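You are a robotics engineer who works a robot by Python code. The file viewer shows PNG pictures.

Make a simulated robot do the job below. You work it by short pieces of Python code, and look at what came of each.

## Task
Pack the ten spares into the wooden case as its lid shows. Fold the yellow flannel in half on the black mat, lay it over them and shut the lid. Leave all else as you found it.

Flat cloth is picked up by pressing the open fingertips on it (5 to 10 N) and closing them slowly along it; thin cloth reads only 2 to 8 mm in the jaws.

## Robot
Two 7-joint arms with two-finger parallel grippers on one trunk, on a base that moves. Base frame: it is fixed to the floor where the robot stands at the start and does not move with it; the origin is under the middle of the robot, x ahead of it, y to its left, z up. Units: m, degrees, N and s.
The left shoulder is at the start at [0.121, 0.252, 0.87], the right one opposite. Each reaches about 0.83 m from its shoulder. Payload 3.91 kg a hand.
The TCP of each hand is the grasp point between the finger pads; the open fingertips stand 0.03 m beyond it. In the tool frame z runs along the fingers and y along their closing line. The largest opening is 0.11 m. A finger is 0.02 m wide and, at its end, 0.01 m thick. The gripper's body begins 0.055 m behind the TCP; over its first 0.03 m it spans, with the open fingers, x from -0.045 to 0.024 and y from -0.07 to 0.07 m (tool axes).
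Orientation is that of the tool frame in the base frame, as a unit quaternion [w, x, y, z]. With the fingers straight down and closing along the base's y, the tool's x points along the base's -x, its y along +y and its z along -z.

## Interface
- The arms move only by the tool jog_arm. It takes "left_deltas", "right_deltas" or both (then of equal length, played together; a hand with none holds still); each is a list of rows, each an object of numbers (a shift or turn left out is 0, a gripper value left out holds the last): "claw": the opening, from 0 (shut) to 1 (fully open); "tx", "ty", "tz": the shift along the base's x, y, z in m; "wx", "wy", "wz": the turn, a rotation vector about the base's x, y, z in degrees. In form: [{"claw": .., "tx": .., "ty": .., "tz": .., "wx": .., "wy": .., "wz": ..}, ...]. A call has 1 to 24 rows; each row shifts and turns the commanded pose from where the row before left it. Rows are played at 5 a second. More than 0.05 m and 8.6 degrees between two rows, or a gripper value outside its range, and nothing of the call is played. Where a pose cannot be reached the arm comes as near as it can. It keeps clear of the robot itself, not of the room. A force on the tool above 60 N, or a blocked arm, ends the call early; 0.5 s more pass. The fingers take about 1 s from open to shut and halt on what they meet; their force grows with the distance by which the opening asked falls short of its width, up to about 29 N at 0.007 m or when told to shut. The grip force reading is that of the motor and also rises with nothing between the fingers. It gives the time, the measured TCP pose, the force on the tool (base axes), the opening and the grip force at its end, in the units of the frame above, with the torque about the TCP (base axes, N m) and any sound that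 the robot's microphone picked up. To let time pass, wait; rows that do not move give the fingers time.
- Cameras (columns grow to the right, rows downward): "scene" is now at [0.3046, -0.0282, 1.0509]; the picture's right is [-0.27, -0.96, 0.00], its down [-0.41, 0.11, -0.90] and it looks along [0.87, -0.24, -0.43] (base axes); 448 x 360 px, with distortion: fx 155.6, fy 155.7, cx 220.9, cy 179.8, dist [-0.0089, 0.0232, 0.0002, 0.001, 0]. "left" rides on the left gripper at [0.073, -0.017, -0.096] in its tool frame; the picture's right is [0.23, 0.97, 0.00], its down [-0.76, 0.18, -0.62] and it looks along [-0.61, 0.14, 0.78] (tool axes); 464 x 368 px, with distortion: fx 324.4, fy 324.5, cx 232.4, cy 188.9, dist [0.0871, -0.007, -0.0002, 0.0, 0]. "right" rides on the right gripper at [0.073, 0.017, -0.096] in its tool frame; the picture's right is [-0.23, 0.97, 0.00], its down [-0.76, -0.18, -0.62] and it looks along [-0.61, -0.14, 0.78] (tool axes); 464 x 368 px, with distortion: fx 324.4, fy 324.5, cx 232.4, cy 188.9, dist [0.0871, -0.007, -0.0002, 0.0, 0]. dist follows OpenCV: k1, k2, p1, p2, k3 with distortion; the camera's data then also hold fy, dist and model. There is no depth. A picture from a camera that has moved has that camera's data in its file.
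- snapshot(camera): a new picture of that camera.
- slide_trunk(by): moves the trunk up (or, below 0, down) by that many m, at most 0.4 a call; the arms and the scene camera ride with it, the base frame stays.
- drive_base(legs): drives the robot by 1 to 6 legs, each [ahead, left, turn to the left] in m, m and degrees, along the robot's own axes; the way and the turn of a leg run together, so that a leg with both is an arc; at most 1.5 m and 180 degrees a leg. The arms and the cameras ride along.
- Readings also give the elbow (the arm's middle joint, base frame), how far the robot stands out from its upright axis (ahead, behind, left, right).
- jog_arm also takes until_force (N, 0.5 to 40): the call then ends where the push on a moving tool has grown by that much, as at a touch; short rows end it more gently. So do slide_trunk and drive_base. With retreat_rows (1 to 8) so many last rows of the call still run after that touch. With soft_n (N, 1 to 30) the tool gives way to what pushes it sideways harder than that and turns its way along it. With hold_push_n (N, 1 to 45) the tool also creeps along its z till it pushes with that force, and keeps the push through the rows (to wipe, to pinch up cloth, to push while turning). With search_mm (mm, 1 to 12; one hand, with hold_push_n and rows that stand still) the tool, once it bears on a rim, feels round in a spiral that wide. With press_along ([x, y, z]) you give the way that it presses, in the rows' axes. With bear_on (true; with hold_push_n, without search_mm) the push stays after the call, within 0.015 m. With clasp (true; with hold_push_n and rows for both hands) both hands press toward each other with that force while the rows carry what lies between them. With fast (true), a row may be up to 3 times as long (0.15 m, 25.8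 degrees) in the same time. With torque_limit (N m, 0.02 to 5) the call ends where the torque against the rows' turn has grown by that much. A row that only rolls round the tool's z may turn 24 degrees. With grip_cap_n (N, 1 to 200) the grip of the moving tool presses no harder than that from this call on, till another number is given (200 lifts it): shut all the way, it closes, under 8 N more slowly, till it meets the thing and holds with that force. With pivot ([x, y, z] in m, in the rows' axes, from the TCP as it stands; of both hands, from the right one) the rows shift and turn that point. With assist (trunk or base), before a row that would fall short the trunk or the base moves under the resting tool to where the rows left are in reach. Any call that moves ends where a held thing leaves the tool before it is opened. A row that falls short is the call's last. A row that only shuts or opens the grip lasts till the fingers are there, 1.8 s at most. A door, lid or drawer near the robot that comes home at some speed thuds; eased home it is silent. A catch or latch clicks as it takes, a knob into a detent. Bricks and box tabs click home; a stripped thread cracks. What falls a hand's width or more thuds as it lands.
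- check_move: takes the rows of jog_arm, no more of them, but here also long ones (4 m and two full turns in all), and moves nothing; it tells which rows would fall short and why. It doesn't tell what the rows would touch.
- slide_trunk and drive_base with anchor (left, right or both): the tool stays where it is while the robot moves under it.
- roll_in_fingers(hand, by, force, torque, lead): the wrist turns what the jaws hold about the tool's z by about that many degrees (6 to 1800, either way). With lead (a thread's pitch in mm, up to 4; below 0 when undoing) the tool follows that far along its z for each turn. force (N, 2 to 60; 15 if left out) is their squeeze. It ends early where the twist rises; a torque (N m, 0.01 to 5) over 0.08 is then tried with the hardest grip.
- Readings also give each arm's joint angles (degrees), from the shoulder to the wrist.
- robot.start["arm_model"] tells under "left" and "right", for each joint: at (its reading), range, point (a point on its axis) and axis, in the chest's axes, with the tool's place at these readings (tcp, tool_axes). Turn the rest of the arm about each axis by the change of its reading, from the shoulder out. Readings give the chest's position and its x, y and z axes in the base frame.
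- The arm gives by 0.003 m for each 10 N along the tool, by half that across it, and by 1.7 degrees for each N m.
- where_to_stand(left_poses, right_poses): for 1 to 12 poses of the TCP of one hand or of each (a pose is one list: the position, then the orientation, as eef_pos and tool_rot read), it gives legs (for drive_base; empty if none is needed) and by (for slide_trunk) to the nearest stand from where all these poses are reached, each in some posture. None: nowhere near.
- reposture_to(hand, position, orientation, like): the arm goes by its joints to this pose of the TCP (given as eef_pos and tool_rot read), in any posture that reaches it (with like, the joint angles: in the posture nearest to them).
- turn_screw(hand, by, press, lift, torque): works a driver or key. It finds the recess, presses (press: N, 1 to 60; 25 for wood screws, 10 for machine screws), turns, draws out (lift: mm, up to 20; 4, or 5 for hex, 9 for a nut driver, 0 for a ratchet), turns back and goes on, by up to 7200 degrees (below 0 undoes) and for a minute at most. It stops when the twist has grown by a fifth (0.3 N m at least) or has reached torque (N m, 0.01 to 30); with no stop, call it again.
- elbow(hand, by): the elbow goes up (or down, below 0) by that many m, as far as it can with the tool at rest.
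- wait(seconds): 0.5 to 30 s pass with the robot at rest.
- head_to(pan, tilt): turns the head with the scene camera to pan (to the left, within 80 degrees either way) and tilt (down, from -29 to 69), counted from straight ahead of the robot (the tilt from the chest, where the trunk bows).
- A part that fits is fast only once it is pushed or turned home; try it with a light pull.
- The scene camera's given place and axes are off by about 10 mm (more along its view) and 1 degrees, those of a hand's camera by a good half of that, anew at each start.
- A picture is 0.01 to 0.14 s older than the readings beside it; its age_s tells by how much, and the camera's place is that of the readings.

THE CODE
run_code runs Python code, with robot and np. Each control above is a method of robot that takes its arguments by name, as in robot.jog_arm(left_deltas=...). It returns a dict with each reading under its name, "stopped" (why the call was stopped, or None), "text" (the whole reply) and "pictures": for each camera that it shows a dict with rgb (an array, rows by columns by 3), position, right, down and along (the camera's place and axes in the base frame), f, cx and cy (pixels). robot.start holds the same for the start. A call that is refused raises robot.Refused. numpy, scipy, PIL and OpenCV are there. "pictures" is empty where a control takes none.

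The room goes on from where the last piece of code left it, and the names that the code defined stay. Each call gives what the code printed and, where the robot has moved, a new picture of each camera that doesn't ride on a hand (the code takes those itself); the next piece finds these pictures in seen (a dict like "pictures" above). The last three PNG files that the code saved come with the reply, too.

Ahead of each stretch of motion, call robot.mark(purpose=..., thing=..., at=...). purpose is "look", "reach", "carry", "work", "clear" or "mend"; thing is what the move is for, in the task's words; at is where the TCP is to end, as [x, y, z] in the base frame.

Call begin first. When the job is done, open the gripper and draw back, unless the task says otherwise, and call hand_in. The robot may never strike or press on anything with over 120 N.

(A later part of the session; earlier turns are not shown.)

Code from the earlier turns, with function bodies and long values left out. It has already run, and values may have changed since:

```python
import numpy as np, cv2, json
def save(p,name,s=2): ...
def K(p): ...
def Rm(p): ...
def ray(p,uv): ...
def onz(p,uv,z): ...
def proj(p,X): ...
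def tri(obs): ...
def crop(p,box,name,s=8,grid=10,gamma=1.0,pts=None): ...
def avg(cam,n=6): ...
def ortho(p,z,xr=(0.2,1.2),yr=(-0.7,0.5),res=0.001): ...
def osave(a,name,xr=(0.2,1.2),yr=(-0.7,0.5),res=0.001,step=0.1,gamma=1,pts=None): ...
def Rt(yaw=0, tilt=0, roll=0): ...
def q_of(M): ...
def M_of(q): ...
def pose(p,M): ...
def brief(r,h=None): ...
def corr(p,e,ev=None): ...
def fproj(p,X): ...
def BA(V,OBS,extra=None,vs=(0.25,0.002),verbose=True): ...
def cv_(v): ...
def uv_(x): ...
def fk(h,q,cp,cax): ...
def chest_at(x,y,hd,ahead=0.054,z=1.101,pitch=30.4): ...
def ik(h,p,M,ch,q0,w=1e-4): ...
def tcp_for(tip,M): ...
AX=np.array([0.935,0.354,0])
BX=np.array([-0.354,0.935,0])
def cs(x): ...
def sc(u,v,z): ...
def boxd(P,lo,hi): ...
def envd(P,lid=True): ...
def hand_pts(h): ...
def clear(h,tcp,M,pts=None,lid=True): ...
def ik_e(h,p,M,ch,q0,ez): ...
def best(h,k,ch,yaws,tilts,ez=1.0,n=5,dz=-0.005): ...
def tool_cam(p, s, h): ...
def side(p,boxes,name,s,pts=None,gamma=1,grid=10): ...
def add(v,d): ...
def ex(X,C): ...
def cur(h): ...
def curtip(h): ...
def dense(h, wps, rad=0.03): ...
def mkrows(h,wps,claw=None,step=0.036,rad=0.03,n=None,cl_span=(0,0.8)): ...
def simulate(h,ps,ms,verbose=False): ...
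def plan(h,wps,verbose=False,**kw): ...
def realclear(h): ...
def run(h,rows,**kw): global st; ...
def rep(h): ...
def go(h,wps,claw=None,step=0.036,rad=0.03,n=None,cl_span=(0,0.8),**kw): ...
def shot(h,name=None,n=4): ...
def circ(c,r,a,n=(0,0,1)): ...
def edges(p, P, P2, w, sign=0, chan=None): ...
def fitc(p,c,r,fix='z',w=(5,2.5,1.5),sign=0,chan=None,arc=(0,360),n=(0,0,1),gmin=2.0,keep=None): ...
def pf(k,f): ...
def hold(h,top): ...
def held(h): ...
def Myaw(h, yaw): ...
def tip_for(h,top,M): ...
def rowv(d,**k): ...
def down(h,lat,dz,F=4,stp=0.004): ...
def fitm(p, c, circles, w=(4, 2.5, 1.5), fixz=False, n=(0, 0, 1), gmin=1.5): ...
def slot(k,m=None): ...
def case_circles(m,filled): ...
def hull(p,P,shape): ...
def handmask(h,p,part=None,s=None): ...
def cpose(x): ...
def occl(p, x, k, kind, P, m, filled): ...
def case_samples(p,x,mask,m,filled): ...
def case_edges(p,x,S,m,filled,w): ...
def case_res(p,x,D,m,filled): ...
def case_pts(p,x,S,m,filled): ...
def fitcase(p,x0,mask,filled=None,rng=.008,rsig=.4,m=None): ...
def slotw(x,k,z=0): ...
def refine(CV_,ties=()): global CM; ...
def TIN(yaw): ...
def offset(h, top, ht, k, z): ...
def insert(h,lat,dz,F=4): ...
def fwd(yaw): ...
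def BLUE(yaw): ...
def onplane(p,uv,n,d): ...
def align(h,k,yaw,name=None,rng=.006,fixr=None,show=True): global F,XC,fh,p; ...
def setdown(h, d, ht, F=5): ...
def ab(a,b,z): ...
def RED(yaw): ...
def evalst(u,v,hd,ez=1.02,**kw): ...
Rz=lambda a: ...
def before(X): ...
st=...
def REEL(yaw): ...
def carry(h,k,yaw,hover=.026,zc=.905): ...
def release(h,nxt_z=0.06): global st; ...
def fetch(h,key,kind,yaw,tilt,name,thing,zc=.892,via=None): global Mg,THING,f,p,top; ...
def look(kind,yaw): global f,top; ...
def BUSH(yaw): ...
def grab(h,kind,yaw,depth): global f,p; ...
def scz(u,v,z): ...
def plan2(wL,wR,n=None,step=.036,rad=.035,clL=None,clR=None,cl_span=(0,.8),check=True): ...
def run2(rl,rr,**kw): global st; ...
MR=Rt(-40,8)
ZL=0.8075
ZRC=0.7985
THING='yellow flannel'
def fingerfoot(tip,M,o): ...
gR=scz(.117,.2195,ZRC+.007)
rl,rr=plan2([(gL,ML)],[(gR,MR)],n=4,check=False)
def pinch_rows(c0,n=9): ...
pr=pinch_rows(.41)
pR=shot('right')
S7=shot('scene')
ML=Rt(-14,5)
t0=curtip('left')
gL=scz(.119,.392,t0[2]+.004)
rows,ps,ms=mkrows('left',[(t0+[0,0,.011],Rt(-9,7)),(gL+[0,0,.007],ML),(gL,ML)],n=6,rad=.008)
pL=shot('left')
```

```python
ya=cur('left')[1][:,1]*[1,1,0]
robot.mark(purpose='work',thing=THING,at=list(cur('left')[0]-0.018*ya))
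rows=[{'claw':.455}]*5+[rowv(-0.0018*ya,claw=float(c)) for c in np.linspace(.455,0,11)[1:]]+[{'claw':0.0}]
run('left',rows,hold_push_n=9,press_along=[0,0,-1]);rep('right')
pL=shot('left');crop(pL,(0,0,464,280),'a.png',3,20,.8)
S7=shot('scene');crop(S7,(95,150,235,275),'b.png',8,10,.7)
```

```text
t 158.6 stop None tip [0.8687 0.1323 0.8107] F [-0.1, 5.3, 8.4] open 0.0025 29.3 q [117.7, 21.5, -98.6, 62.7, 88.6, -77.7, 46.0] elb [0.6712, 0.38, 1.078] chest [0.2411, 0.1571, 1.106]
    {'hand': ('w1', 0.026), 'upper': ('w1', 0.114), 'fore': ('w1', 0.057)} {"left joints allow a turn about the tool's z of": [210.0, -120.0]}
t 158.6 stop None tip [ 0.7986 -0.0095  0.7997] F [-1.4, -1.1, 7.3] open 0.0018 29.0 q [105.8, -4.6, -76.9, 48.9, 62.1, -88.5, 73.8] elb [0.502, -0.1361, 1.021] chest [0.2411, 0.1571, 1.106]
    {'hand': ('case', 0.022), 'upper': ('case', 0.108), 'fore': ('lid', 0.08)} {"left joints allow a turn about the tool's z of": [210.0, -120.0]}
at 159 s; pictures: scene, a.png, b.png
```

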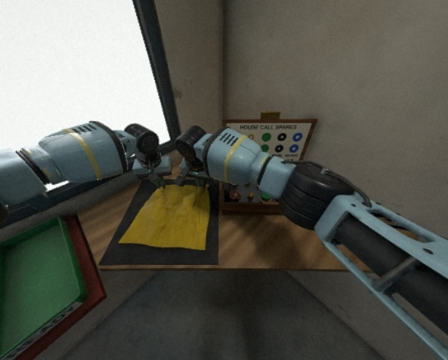

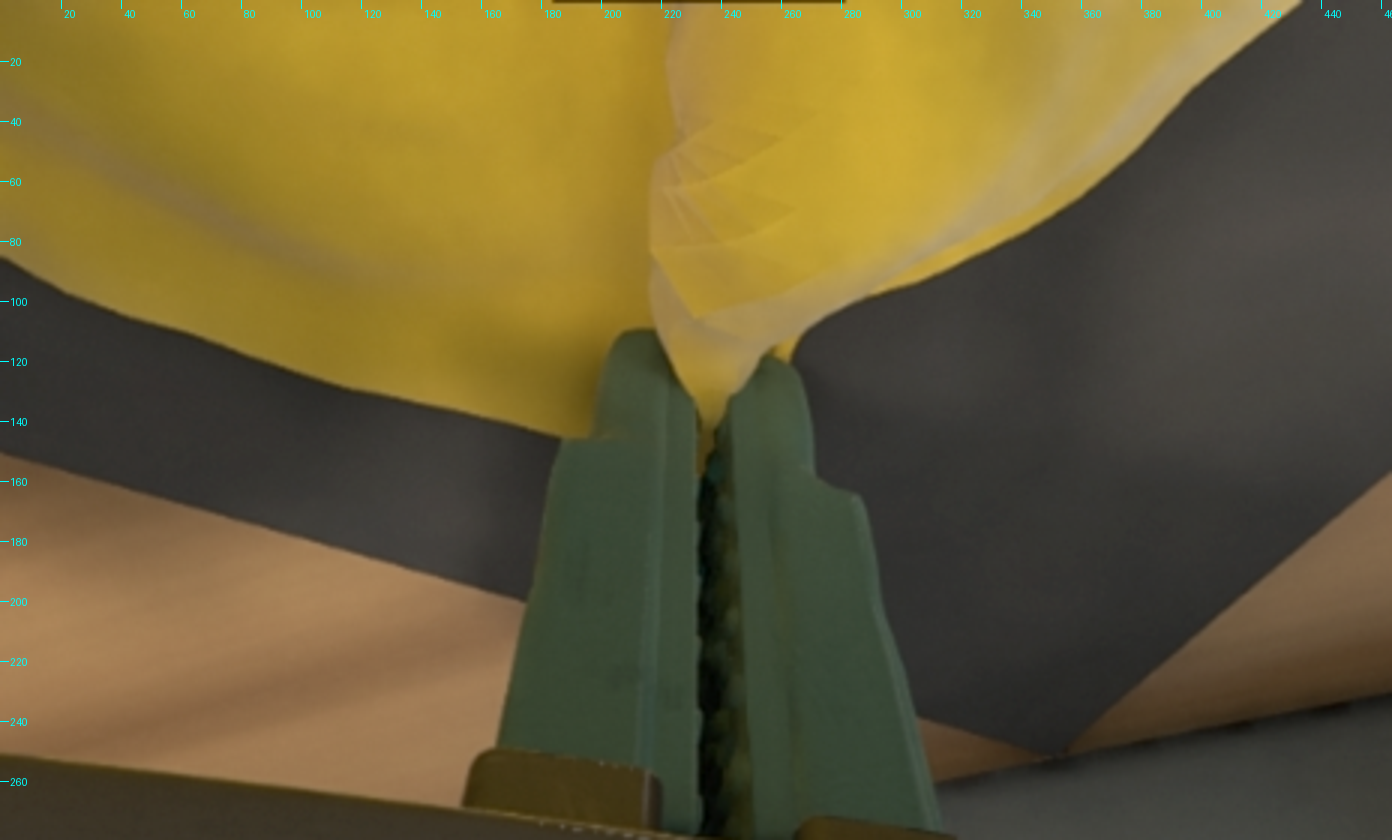

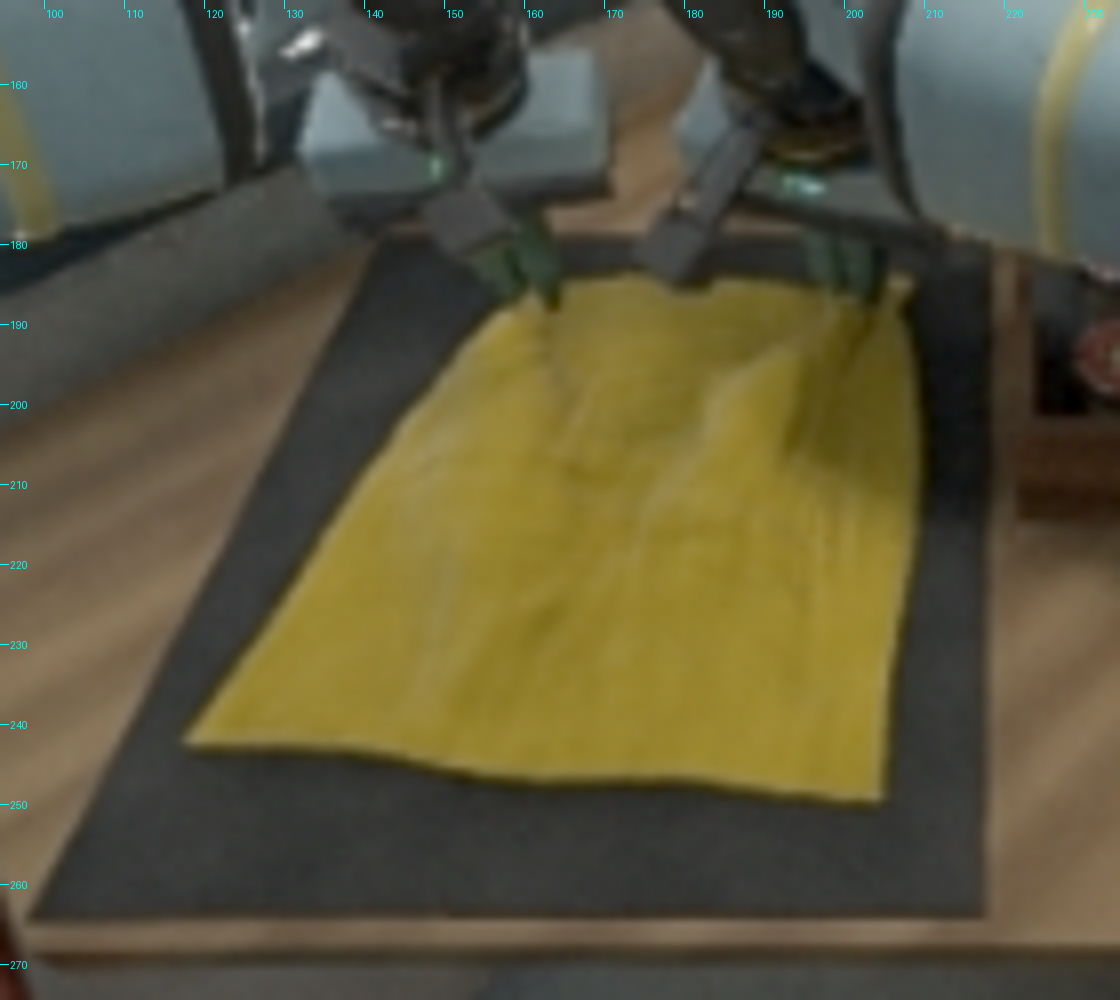

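```python
print('near corners',cs(onz(S7,[(117.3,242.3),(205,249.3),(160,247)],.8085)),'mat',cs(onz(S7,[(97.5,264.5),(218,264)],.805)))
print(cs(curtip('left')),cs(curtip('right')))
zl0,zr0=.809,.7985
def pair(u,z,vl,vr,yl,yr,tl,du=0): return (scz(u+du,vl,zl0+z),Rt(yl,tl)),(scz(u-.002,vr,zr0+z),Rt(yr,tl))
WP=[pair(.116,.03,.380,.220,-14,-38,8,.003),pair(.088,.085,.386,.222,-16,-34,12,.003),pair(.03,.118,.392,.226,-18,-31,17,.004)]
rl,rr=plan2([w[0] for w in WP],[w[1] for w in WP],step=.02,rad=.03)
robot.mark(purpose='work',thing=THING,at=list(tcp_for(*WP[-1][0])))
run2(rl,rr)
def views(box=(90,140,240,280)):
    global pL,pR,S
    pL=shot('left');pR=shot('right');S=shot('scene');crop(S,box,'c.png',7,10,.7);crop(pL,(0,0,464,310),'a.png',2,20,.8);crop(pR,(0,0,464,310),'b.png',2,20,.8)
views()
```

```text
near corners [[-0.0961  0.4491  0.0055]
 [-0.1153  0.195   0.0055]
 [-0.1095  0.3224  0.0055]] mat [[-0.1521  0.4741  0.002 ]
 [-0.1515  0.1582  0.002 ]]
[[0.1222 0.3787 0.0077]] [[ 0.1169  0.2206 -0.0033]]
left 10 {'hand': ('w1', 0.025, 0), 'upper': ('w1', 0.091, 9), 'fore': ('w1', 0.057, 0), 'fing': ('w1', 0.078, 0)} [130.  42. -97. 104.  82. -81.  63.] [0.65  0.498 1.141]
right 10 {'hand': ('case', 0.021, 0), 'upper': ('case', 0.108, 0), 'fore': ('lid', 0.079, 0), 'fing': ('lid', 0.08, 2)} [ 112.    4.  -75.   86.   63. -104.   88.] [ 0.496 -0.184  1.058]
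hands apart 0.01
every row is in reach
t 161.1 stop None tip [0.7923 0.1773 0.9218] F [-1.8, -3.2, -0.6] open 0.0025 28.9 q [129.7, 41.7, -96.0, 104.4, 82.2, -80.5, 63.7] elb [0.6519, 0.4971, 1.1369] chest [0.2429, 0.1563, 1.105]
    {'hand': ('w1', 0.093), 'upper': ('w1', 0.089), 'fore': ('w1', 0.089)} {"left joints allow a turn about the tool's z of": [230.0, -110.0], "right joints allow a turn about the tool's z of": [90.0, -260.0]}
t 161.1 stop None tip [0.72   0.0319 0.9124] F [2.1, 2.8, 0.0] open 0.0018 28.6 q [114.5, 4.4, -78.1, 85.8, 66.8, -101.2, 89.7] elb [0.4979, -0.1889, 1.0679] chest [0.2429, 0.1563, 1.105]
    {'hand': ('case', 0.127), 'upper': ('case', 0.14), 'fore': ('case', 0.14)} {"left joints allow a turn about the tool's z of": [230.0, -110.0], "right joints allow a turn about the tool's z of": [90.0, -260.0]}
at 161 s; pictures: scene, c.png, a.png, b.png
```

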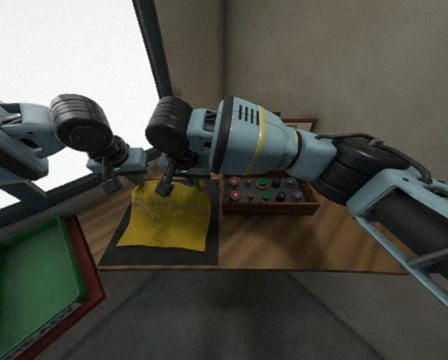

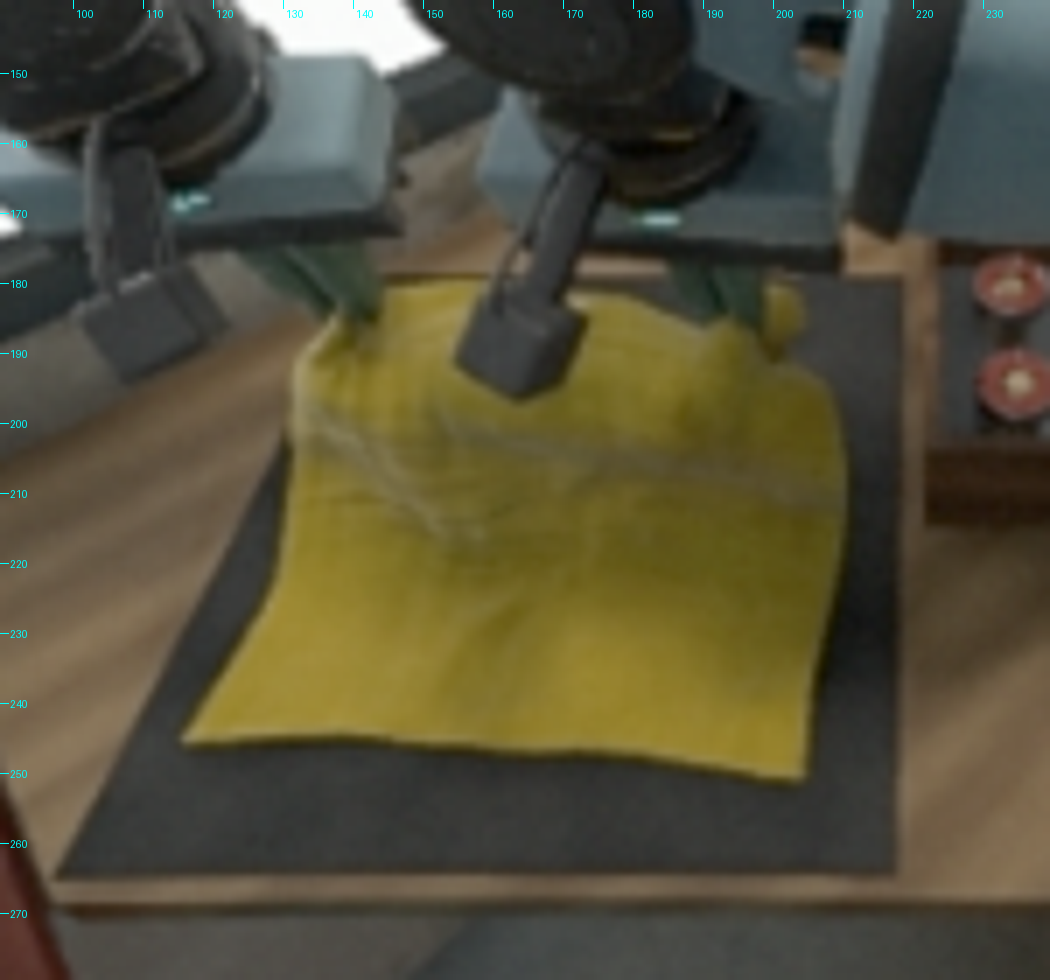

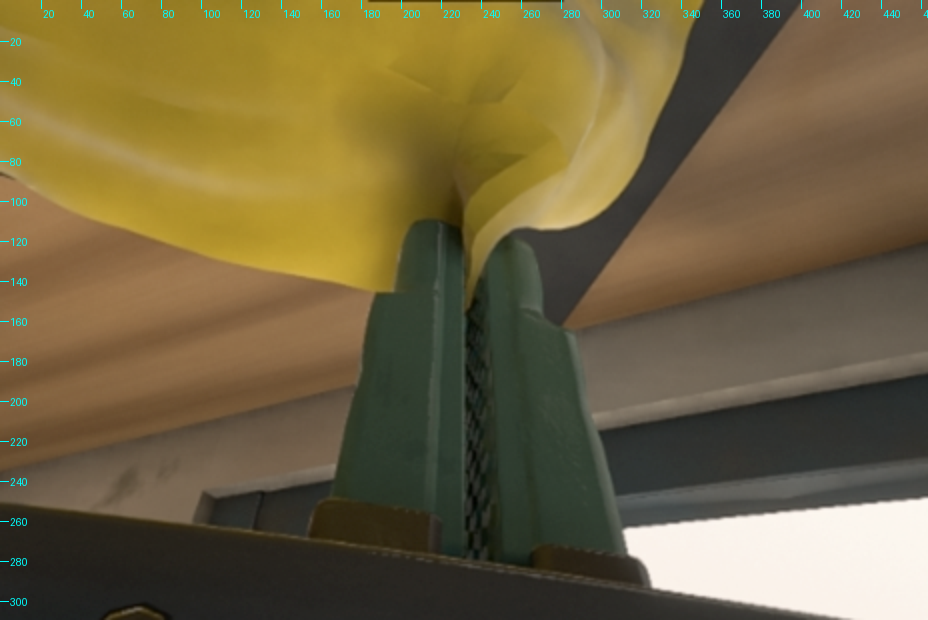

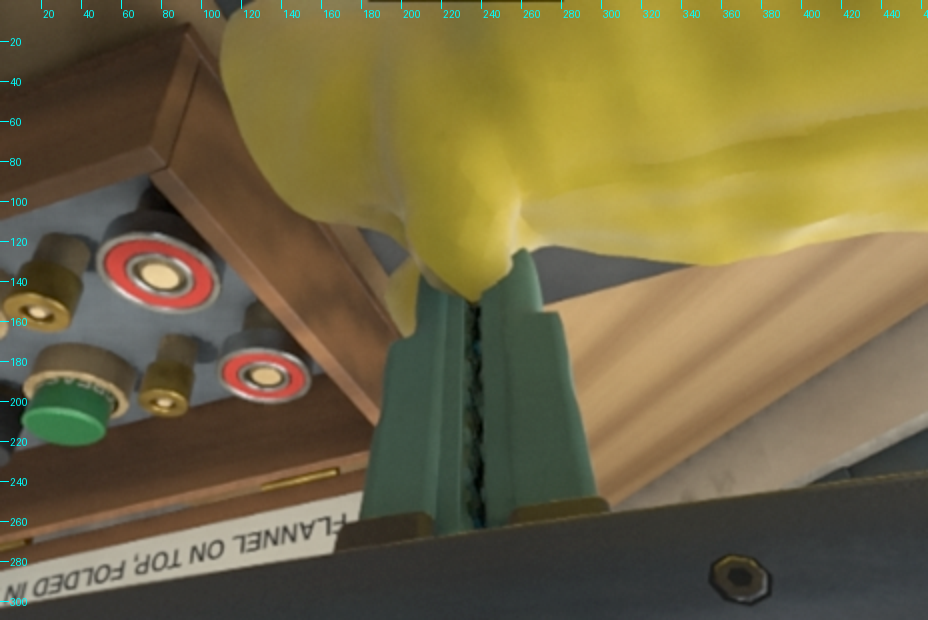

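```python
print('near corners',cs(onz(S,[(115.3,245.5),(204.5,250.7)],.8085)))
WP=[pair(-.02,.105,.395,.233,-21,-29,24,.006),pair(-.06,.068,.398,.236,-24,-28,30,.008)]
rl,rr=plan2([w[0] for w in WP],[w[1] for w in WP],step=.02,rad=.03)
robot.mark(purpose='work',thing=THING,at=list(tcp_for(*WP[-1][0])))
run2(rl,rr)
views((70,150,240,290))
```

```text
near corners [[-0.1043  0.4492  0.0055]
 [-0.1182  0.1959  0.0055]]
left 7 {'hand': ('shelf', 0.064, 7), 'upper': ('w1', 0.089, 0), 'fore': ('w1', 0.089, 0), 'fing': ('shelf', 0.095, 7)} [ 125.   56. -101.  134.   57.  -75.   77.] [0.618 0.573 1.106]
right 7 {'hand': ('tab', 0.105, 7), 'upper': ('case', 0.117, 7), 'fore': ('case', 0.117, 7), 'fing': ('lid', 0.154, 0)} [ 111.    2.  -89.  108.   53. -106.  110.] [ 0.499 -0.175  1.041]
hands apart 0.014
every row is in reach
t 162.9 stop None tip [0.7176 0.2213 0.8782] F [-2.3, -4.1, -0.2] open 0.0025 28.6 q [125.3, 56.5, -101.5, 134.0, 57.5, -74.4, 77.4] elb [0.6171, 0.5731, 1.1081] chest [0.2428, 0.1564, 1.1052]
    {'hand': ('shelf', 0.065), 'upper': ('w1', 0.095), 'fore': ('w1', 0.095)} {"left joints allow a turn about the tool's z of": [270.0, -100.0], "right joints allow a turn about the tool's z of": [70.0, -290.0]}
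t 162.9 stop None tip [0.642  0.0789 0.8671] F [2.1, 3.7, 0.0] open 0.0022 28.7 q [116.7, 2.1, -93.8, 108.1, 57.7, -100.1, 114.4] elb [0.5022, -0.1759, 1.0729] chest [0.2428, 0.1564, 1.1052]
    {'hand': ('tab', 0.104), 'upper': ('case', 0.146), 'fore': ('case', 0.146)} {"left joints allow a turn about the tool's z of": [270.0, -100.0], "right joints allow a turn about the tool's z of": [70.0, -290.0]}
at 163 s; pictures: scene, c.png, a.png, b.png
```

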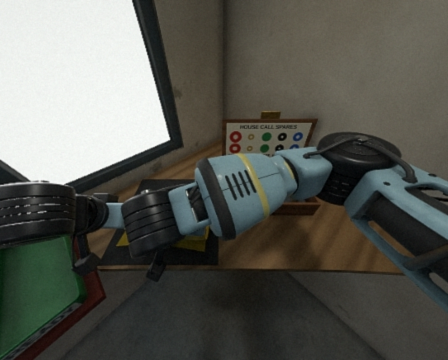

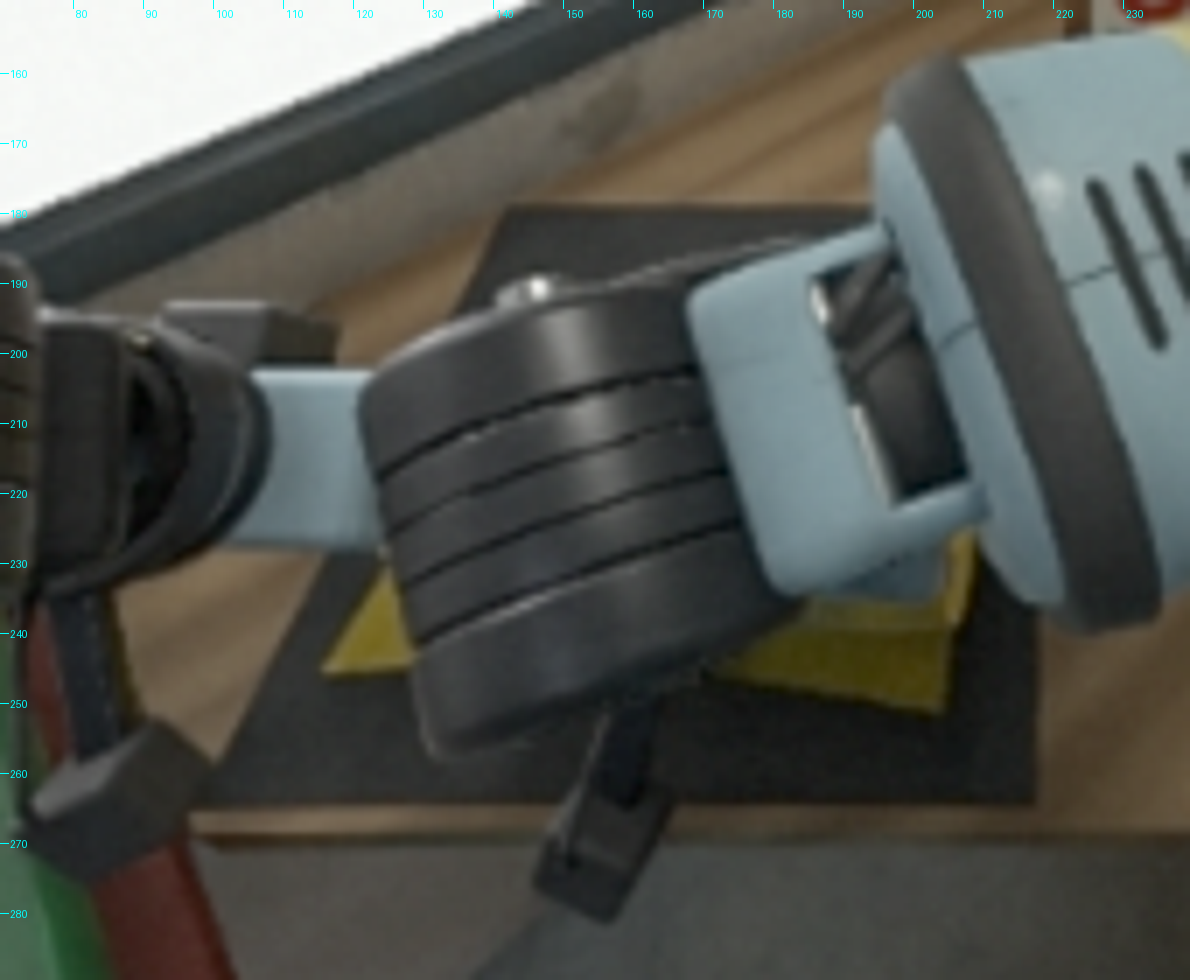

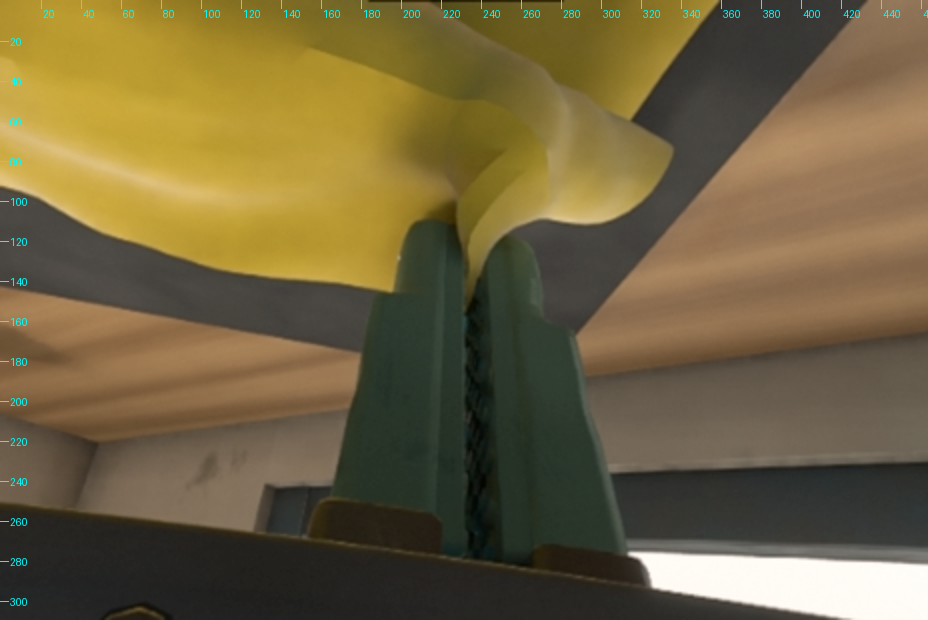

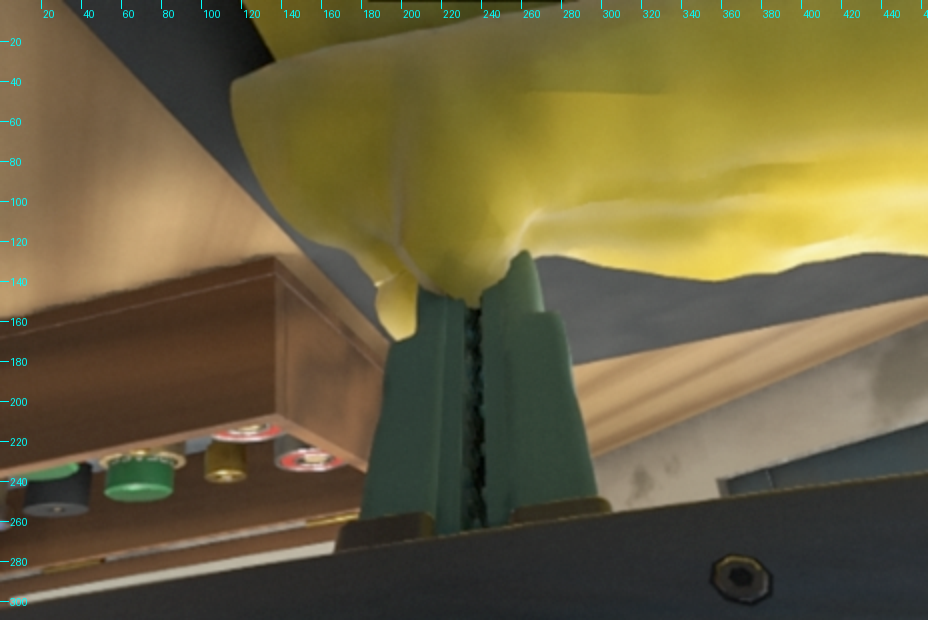

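```python
X,e=tri([(S,(204.7,239.6)),(pR,(115.5,42))]);print('right apex',cs(X),e)
for z in(.835,.845,.855): print(z,cs(onz(pR,(115.5,42),z-.009)),cs(onz(pL,(336,73),z)))
print('near corners',cs(onz(S,[(115.5,245.5),(204.2,251.2)],.8085)))
print('bottom layer edges',cs(onz(pL,[(358,0),(318,58)],.808)),cs(onz(pR,[(119,0),(137,30)],.799)))
print(cs(curtip('left')),cs(curtip('right')))
crop(pL,(130,0,380,170),'a.png',5,20,.8);crop(pR,(80,0,330,190),'b.png',5,20,.8)
```

```text
right apex [[-0.0947  0.1958  0.0231]] [array([-0. , -0.1]), array([-0.3, -0.3])]
0.835 [[-0.0944  0.1958  0.023 ]] [[-0.0531  0.4417  0.032 ]]
0.845 [[-0.1026  0.2011  0.033 ]] [[-0.063   0.4362  0.042 ]]
0.855 [[-0.1107  0.2065  0.043 ]] [[-0.0729  0.4308  0.052 ]]
near corners [[-0.1043  0.4487  0.0055]
 [-0.1196  0.1966  0.0055]]
bottom layer edges [[-0.0683  0.4432  0.005 ]
 [-0.0335  0.442   0.005 ]] [[-0.0914  0.1959 -0.004 ]
 [-0.0751  0.1952 -0.004 ]]
[[-0.0522  0.3973  0.0752]] [[-0.0621  0.2364  0.0641]]
at 163 s; pictures: a.png, b.png
```

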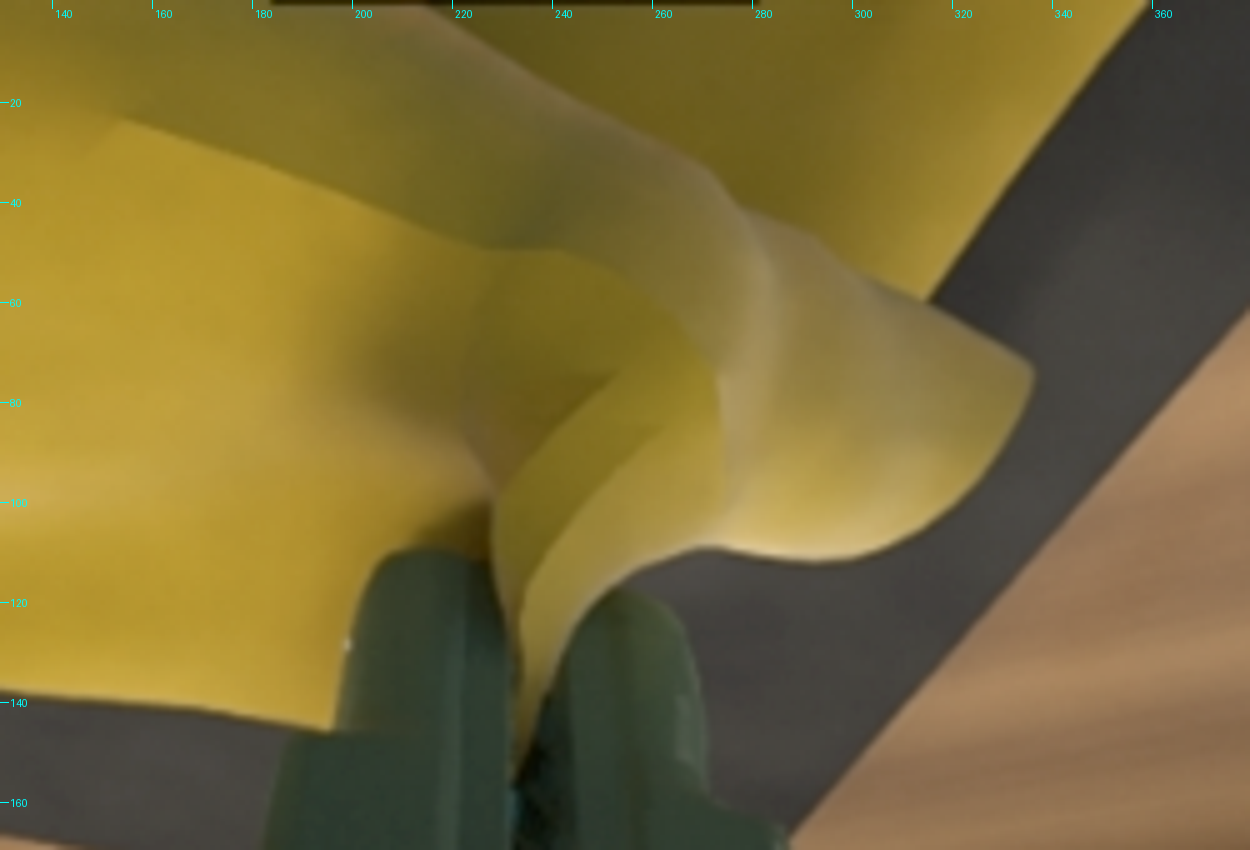

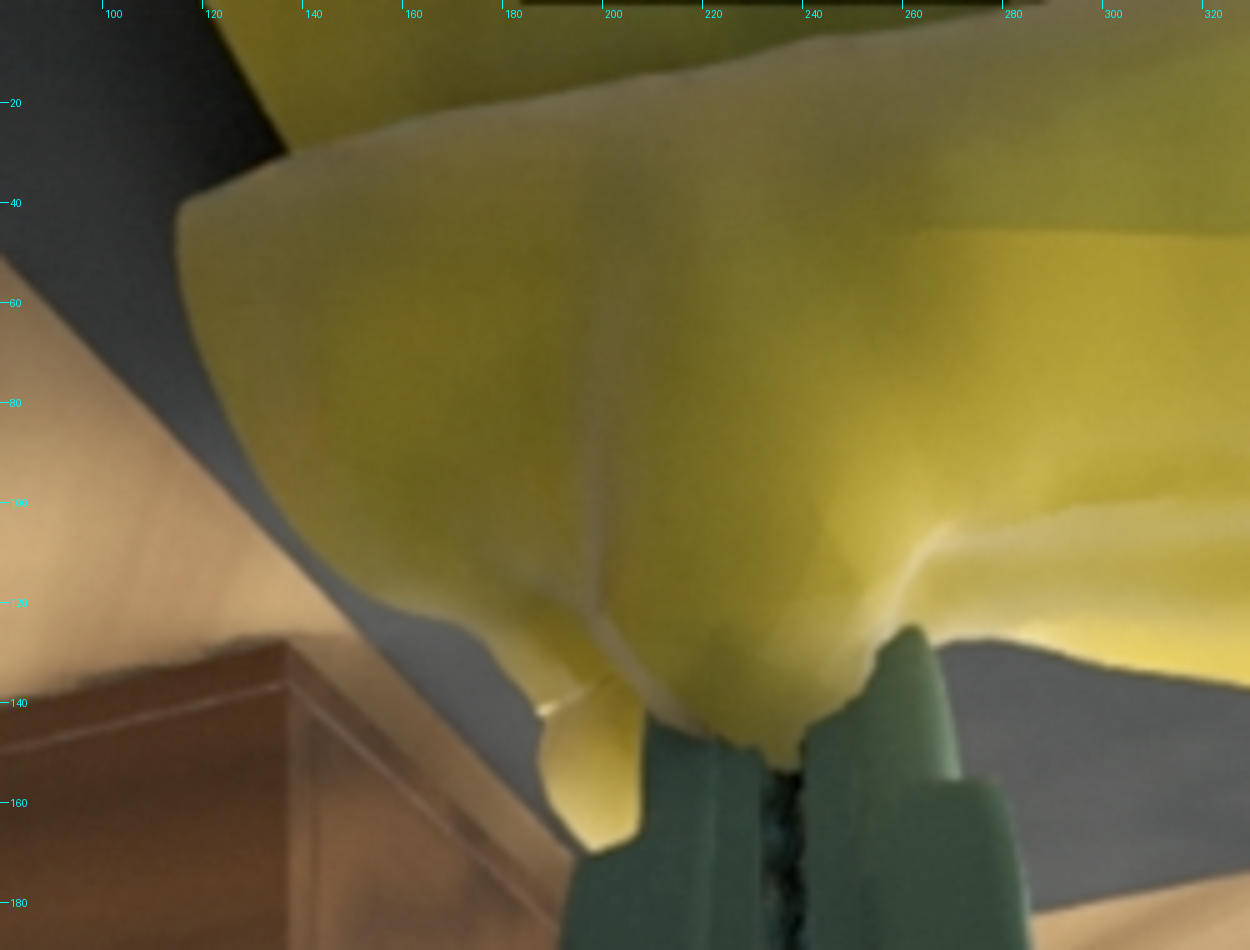

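```python
for k,ob in {'shelf corner':[('S1',(206.3,206)),('S2',(102.7,250.3)),('L0',(405,123))],'tray rim corner':[('S1',(201,191.5)),('S2',(87,246.5)),('L0',(449,156))]}.items():
    X,e=tri([(cv_(v),uv) for v,uv in ob]);print(k,X,cs(X),X@AX,X@BX,e)
crop(cv_('S2'),(40,190,125,300),'a.png',8,10,.7);crop(cv_('L0'),(380,90,464,220),'b.png',7,10,.7)
```

```text
shelf corner [0.5816 0.313  0.8028] [[-0.2139  0.4246 -0.0002]] 0.6546213322851402 0.08679784218948146 [array([ 0.3, -0.6]), array([0.3, 1.2]), array([-0.3,  2. ])]
tray rim corner [0.5851 0.3345 0.8411] [[-0.2196  0.4456  0.0381]] 0.665459672971572 0.10561119007535417 [array([ 0. , -0.5]), array([-0.5,  0.6]), array([-2.7, -0.3])]
at 163 s; pictures: a.png, b.png
```

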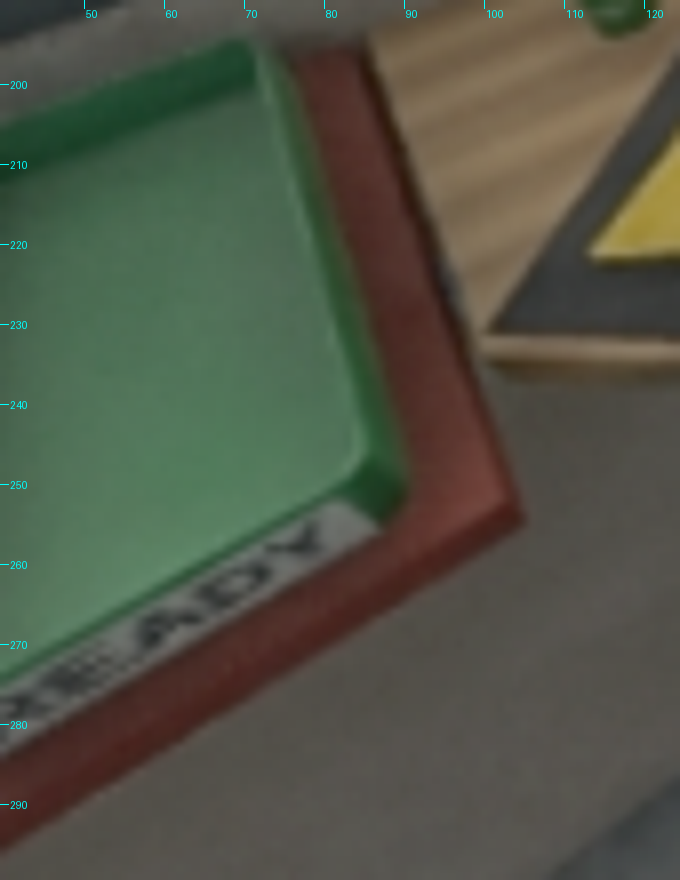

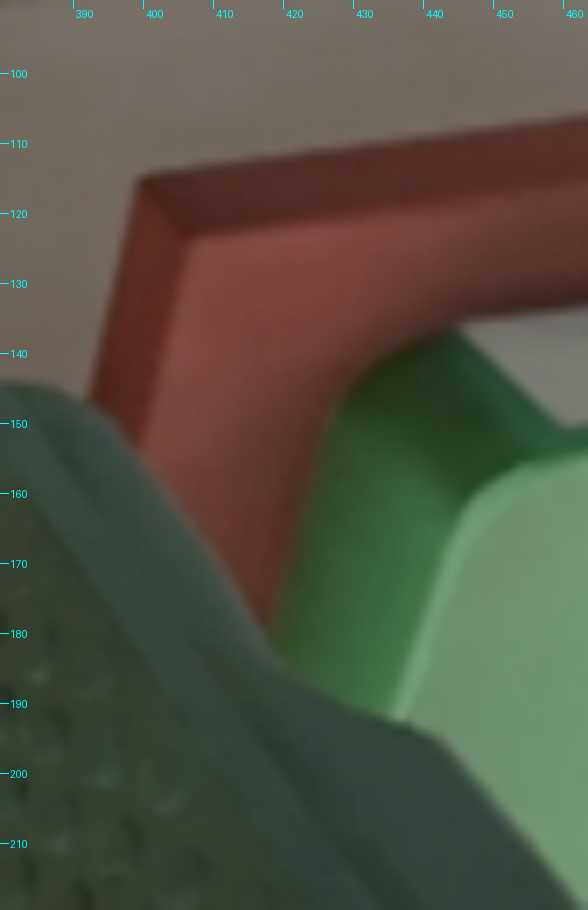

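```python
import inspect
print(rep('left')); print(rep('right'))
views((0,0,448,360))
```

```text
t 162.9 stop None tip [0.7176 0.2213 0.8782] F [-2.3, -4.1, -0.2] open 0.0025 28.6 q [125.3, 56.5, -101.5, 134.0, 57.5, -74.4, 77.4] elb [0.6171, 0.5731, 1.1081] chest [0.2428, 0.1564, 1.1052]
    {'hand': ('shelf', 0.065), 'upper': ('w1', 0.095), 'fore': ('w1', 0.095)} {"left joints allow a turn about the tool's z of": [270.0, -100.0], "right joints allow a turn about the tool's z of": [70.0, -290.0]}
None
t 162.9 stop None tip [0.642  0.0789 0.8671] F [2.1, 3.7, 0.0] open 0.0022 28.7 q [116.7, 2.1, -93.8, 108.1, 57.7, -100.1, 114.4] elb [0.5022, -0.1759, 1.0729] chest [0.2428, 0.1564, 1.1052]
    {'hand': ('tab', 0.104), 'upper': ('case', 0.146), 'fore': ('case', 0.146)} {"left joints allow a turn about the tool's z of": [270.0, -100.0], "right joints allow a turn about the tool's z of": [70.0, -290.0]}
None
at 163 s; pictures: a.png, b.png
```

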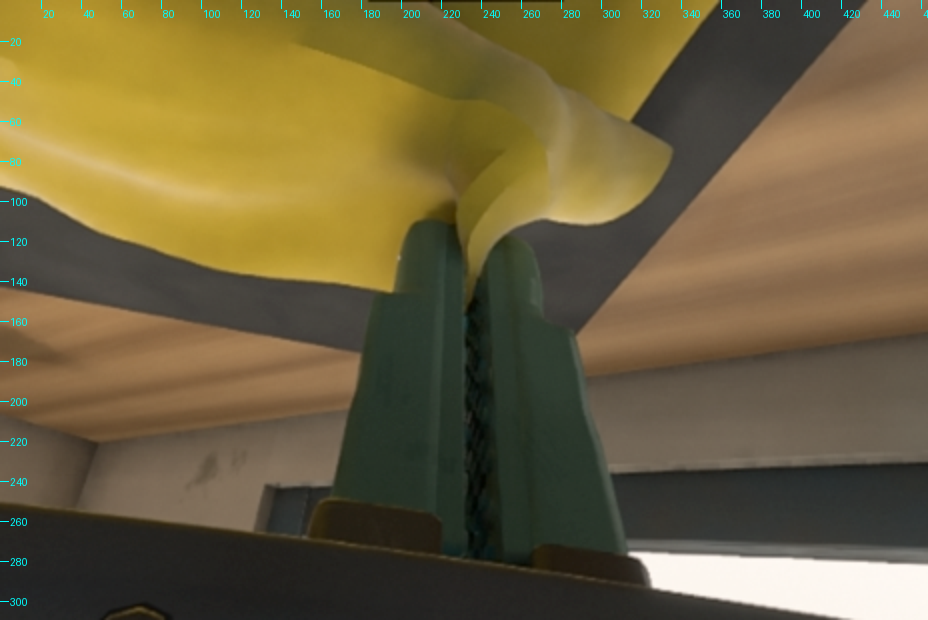

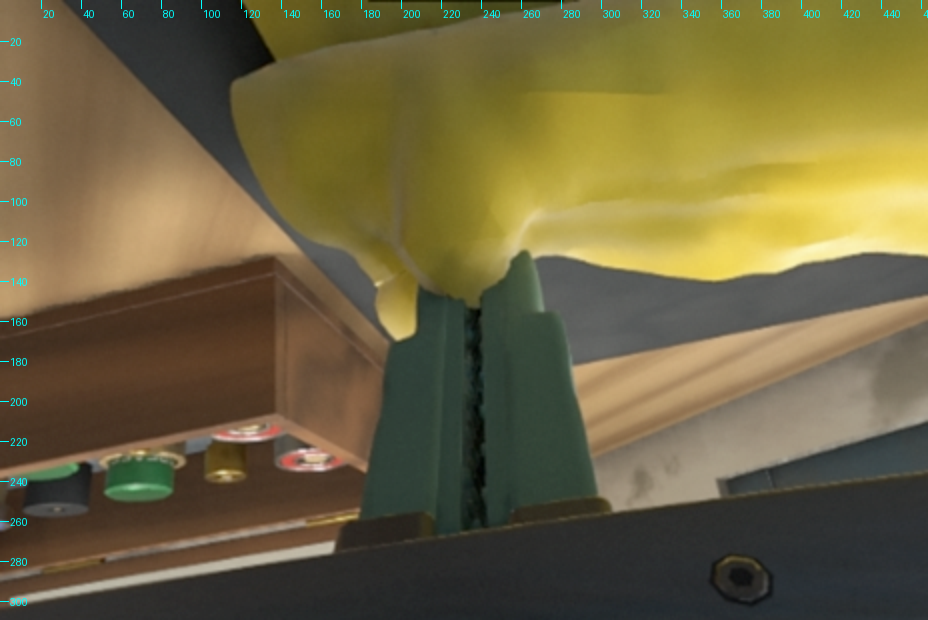

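View /tmp/c.png

```text
The path /tmp/c.png does not exist. Please provide a valid path.
```

```python
import os;print(os.getcwd())
crop(S,(100,150,250,290),'c.png',6,10,.7)
crop(S,(0,0,448,360),'d.png',2,0,.8)
print(st.keys())
```

```text
/workdir/runs/start0
dict_keys(['stopped', 'text', 'clock', 'left_eef_pos', 'left_tool_rot', 'left_force', 'left_torque', 'left_opening', 'left_grasp_force', 'left_joint angles', 'left_elbow', 'right_eef_pos', 'right_tool_rot', 'right_force', 'right_torque', 'right_opening', 'right_grasp_force', 'right_joint angles', 'right_elbow', "left joints allow a turn about the tool's z of", "right joints allow a turn about the tool's z of", 'trunk travel left (down, up)', 'robot x, y, heading', 'stands out', 'chest position', 'chest axes', 'head pan, tilt', 'pictures'])
at 163 s; pictures: c.png, d.png
```

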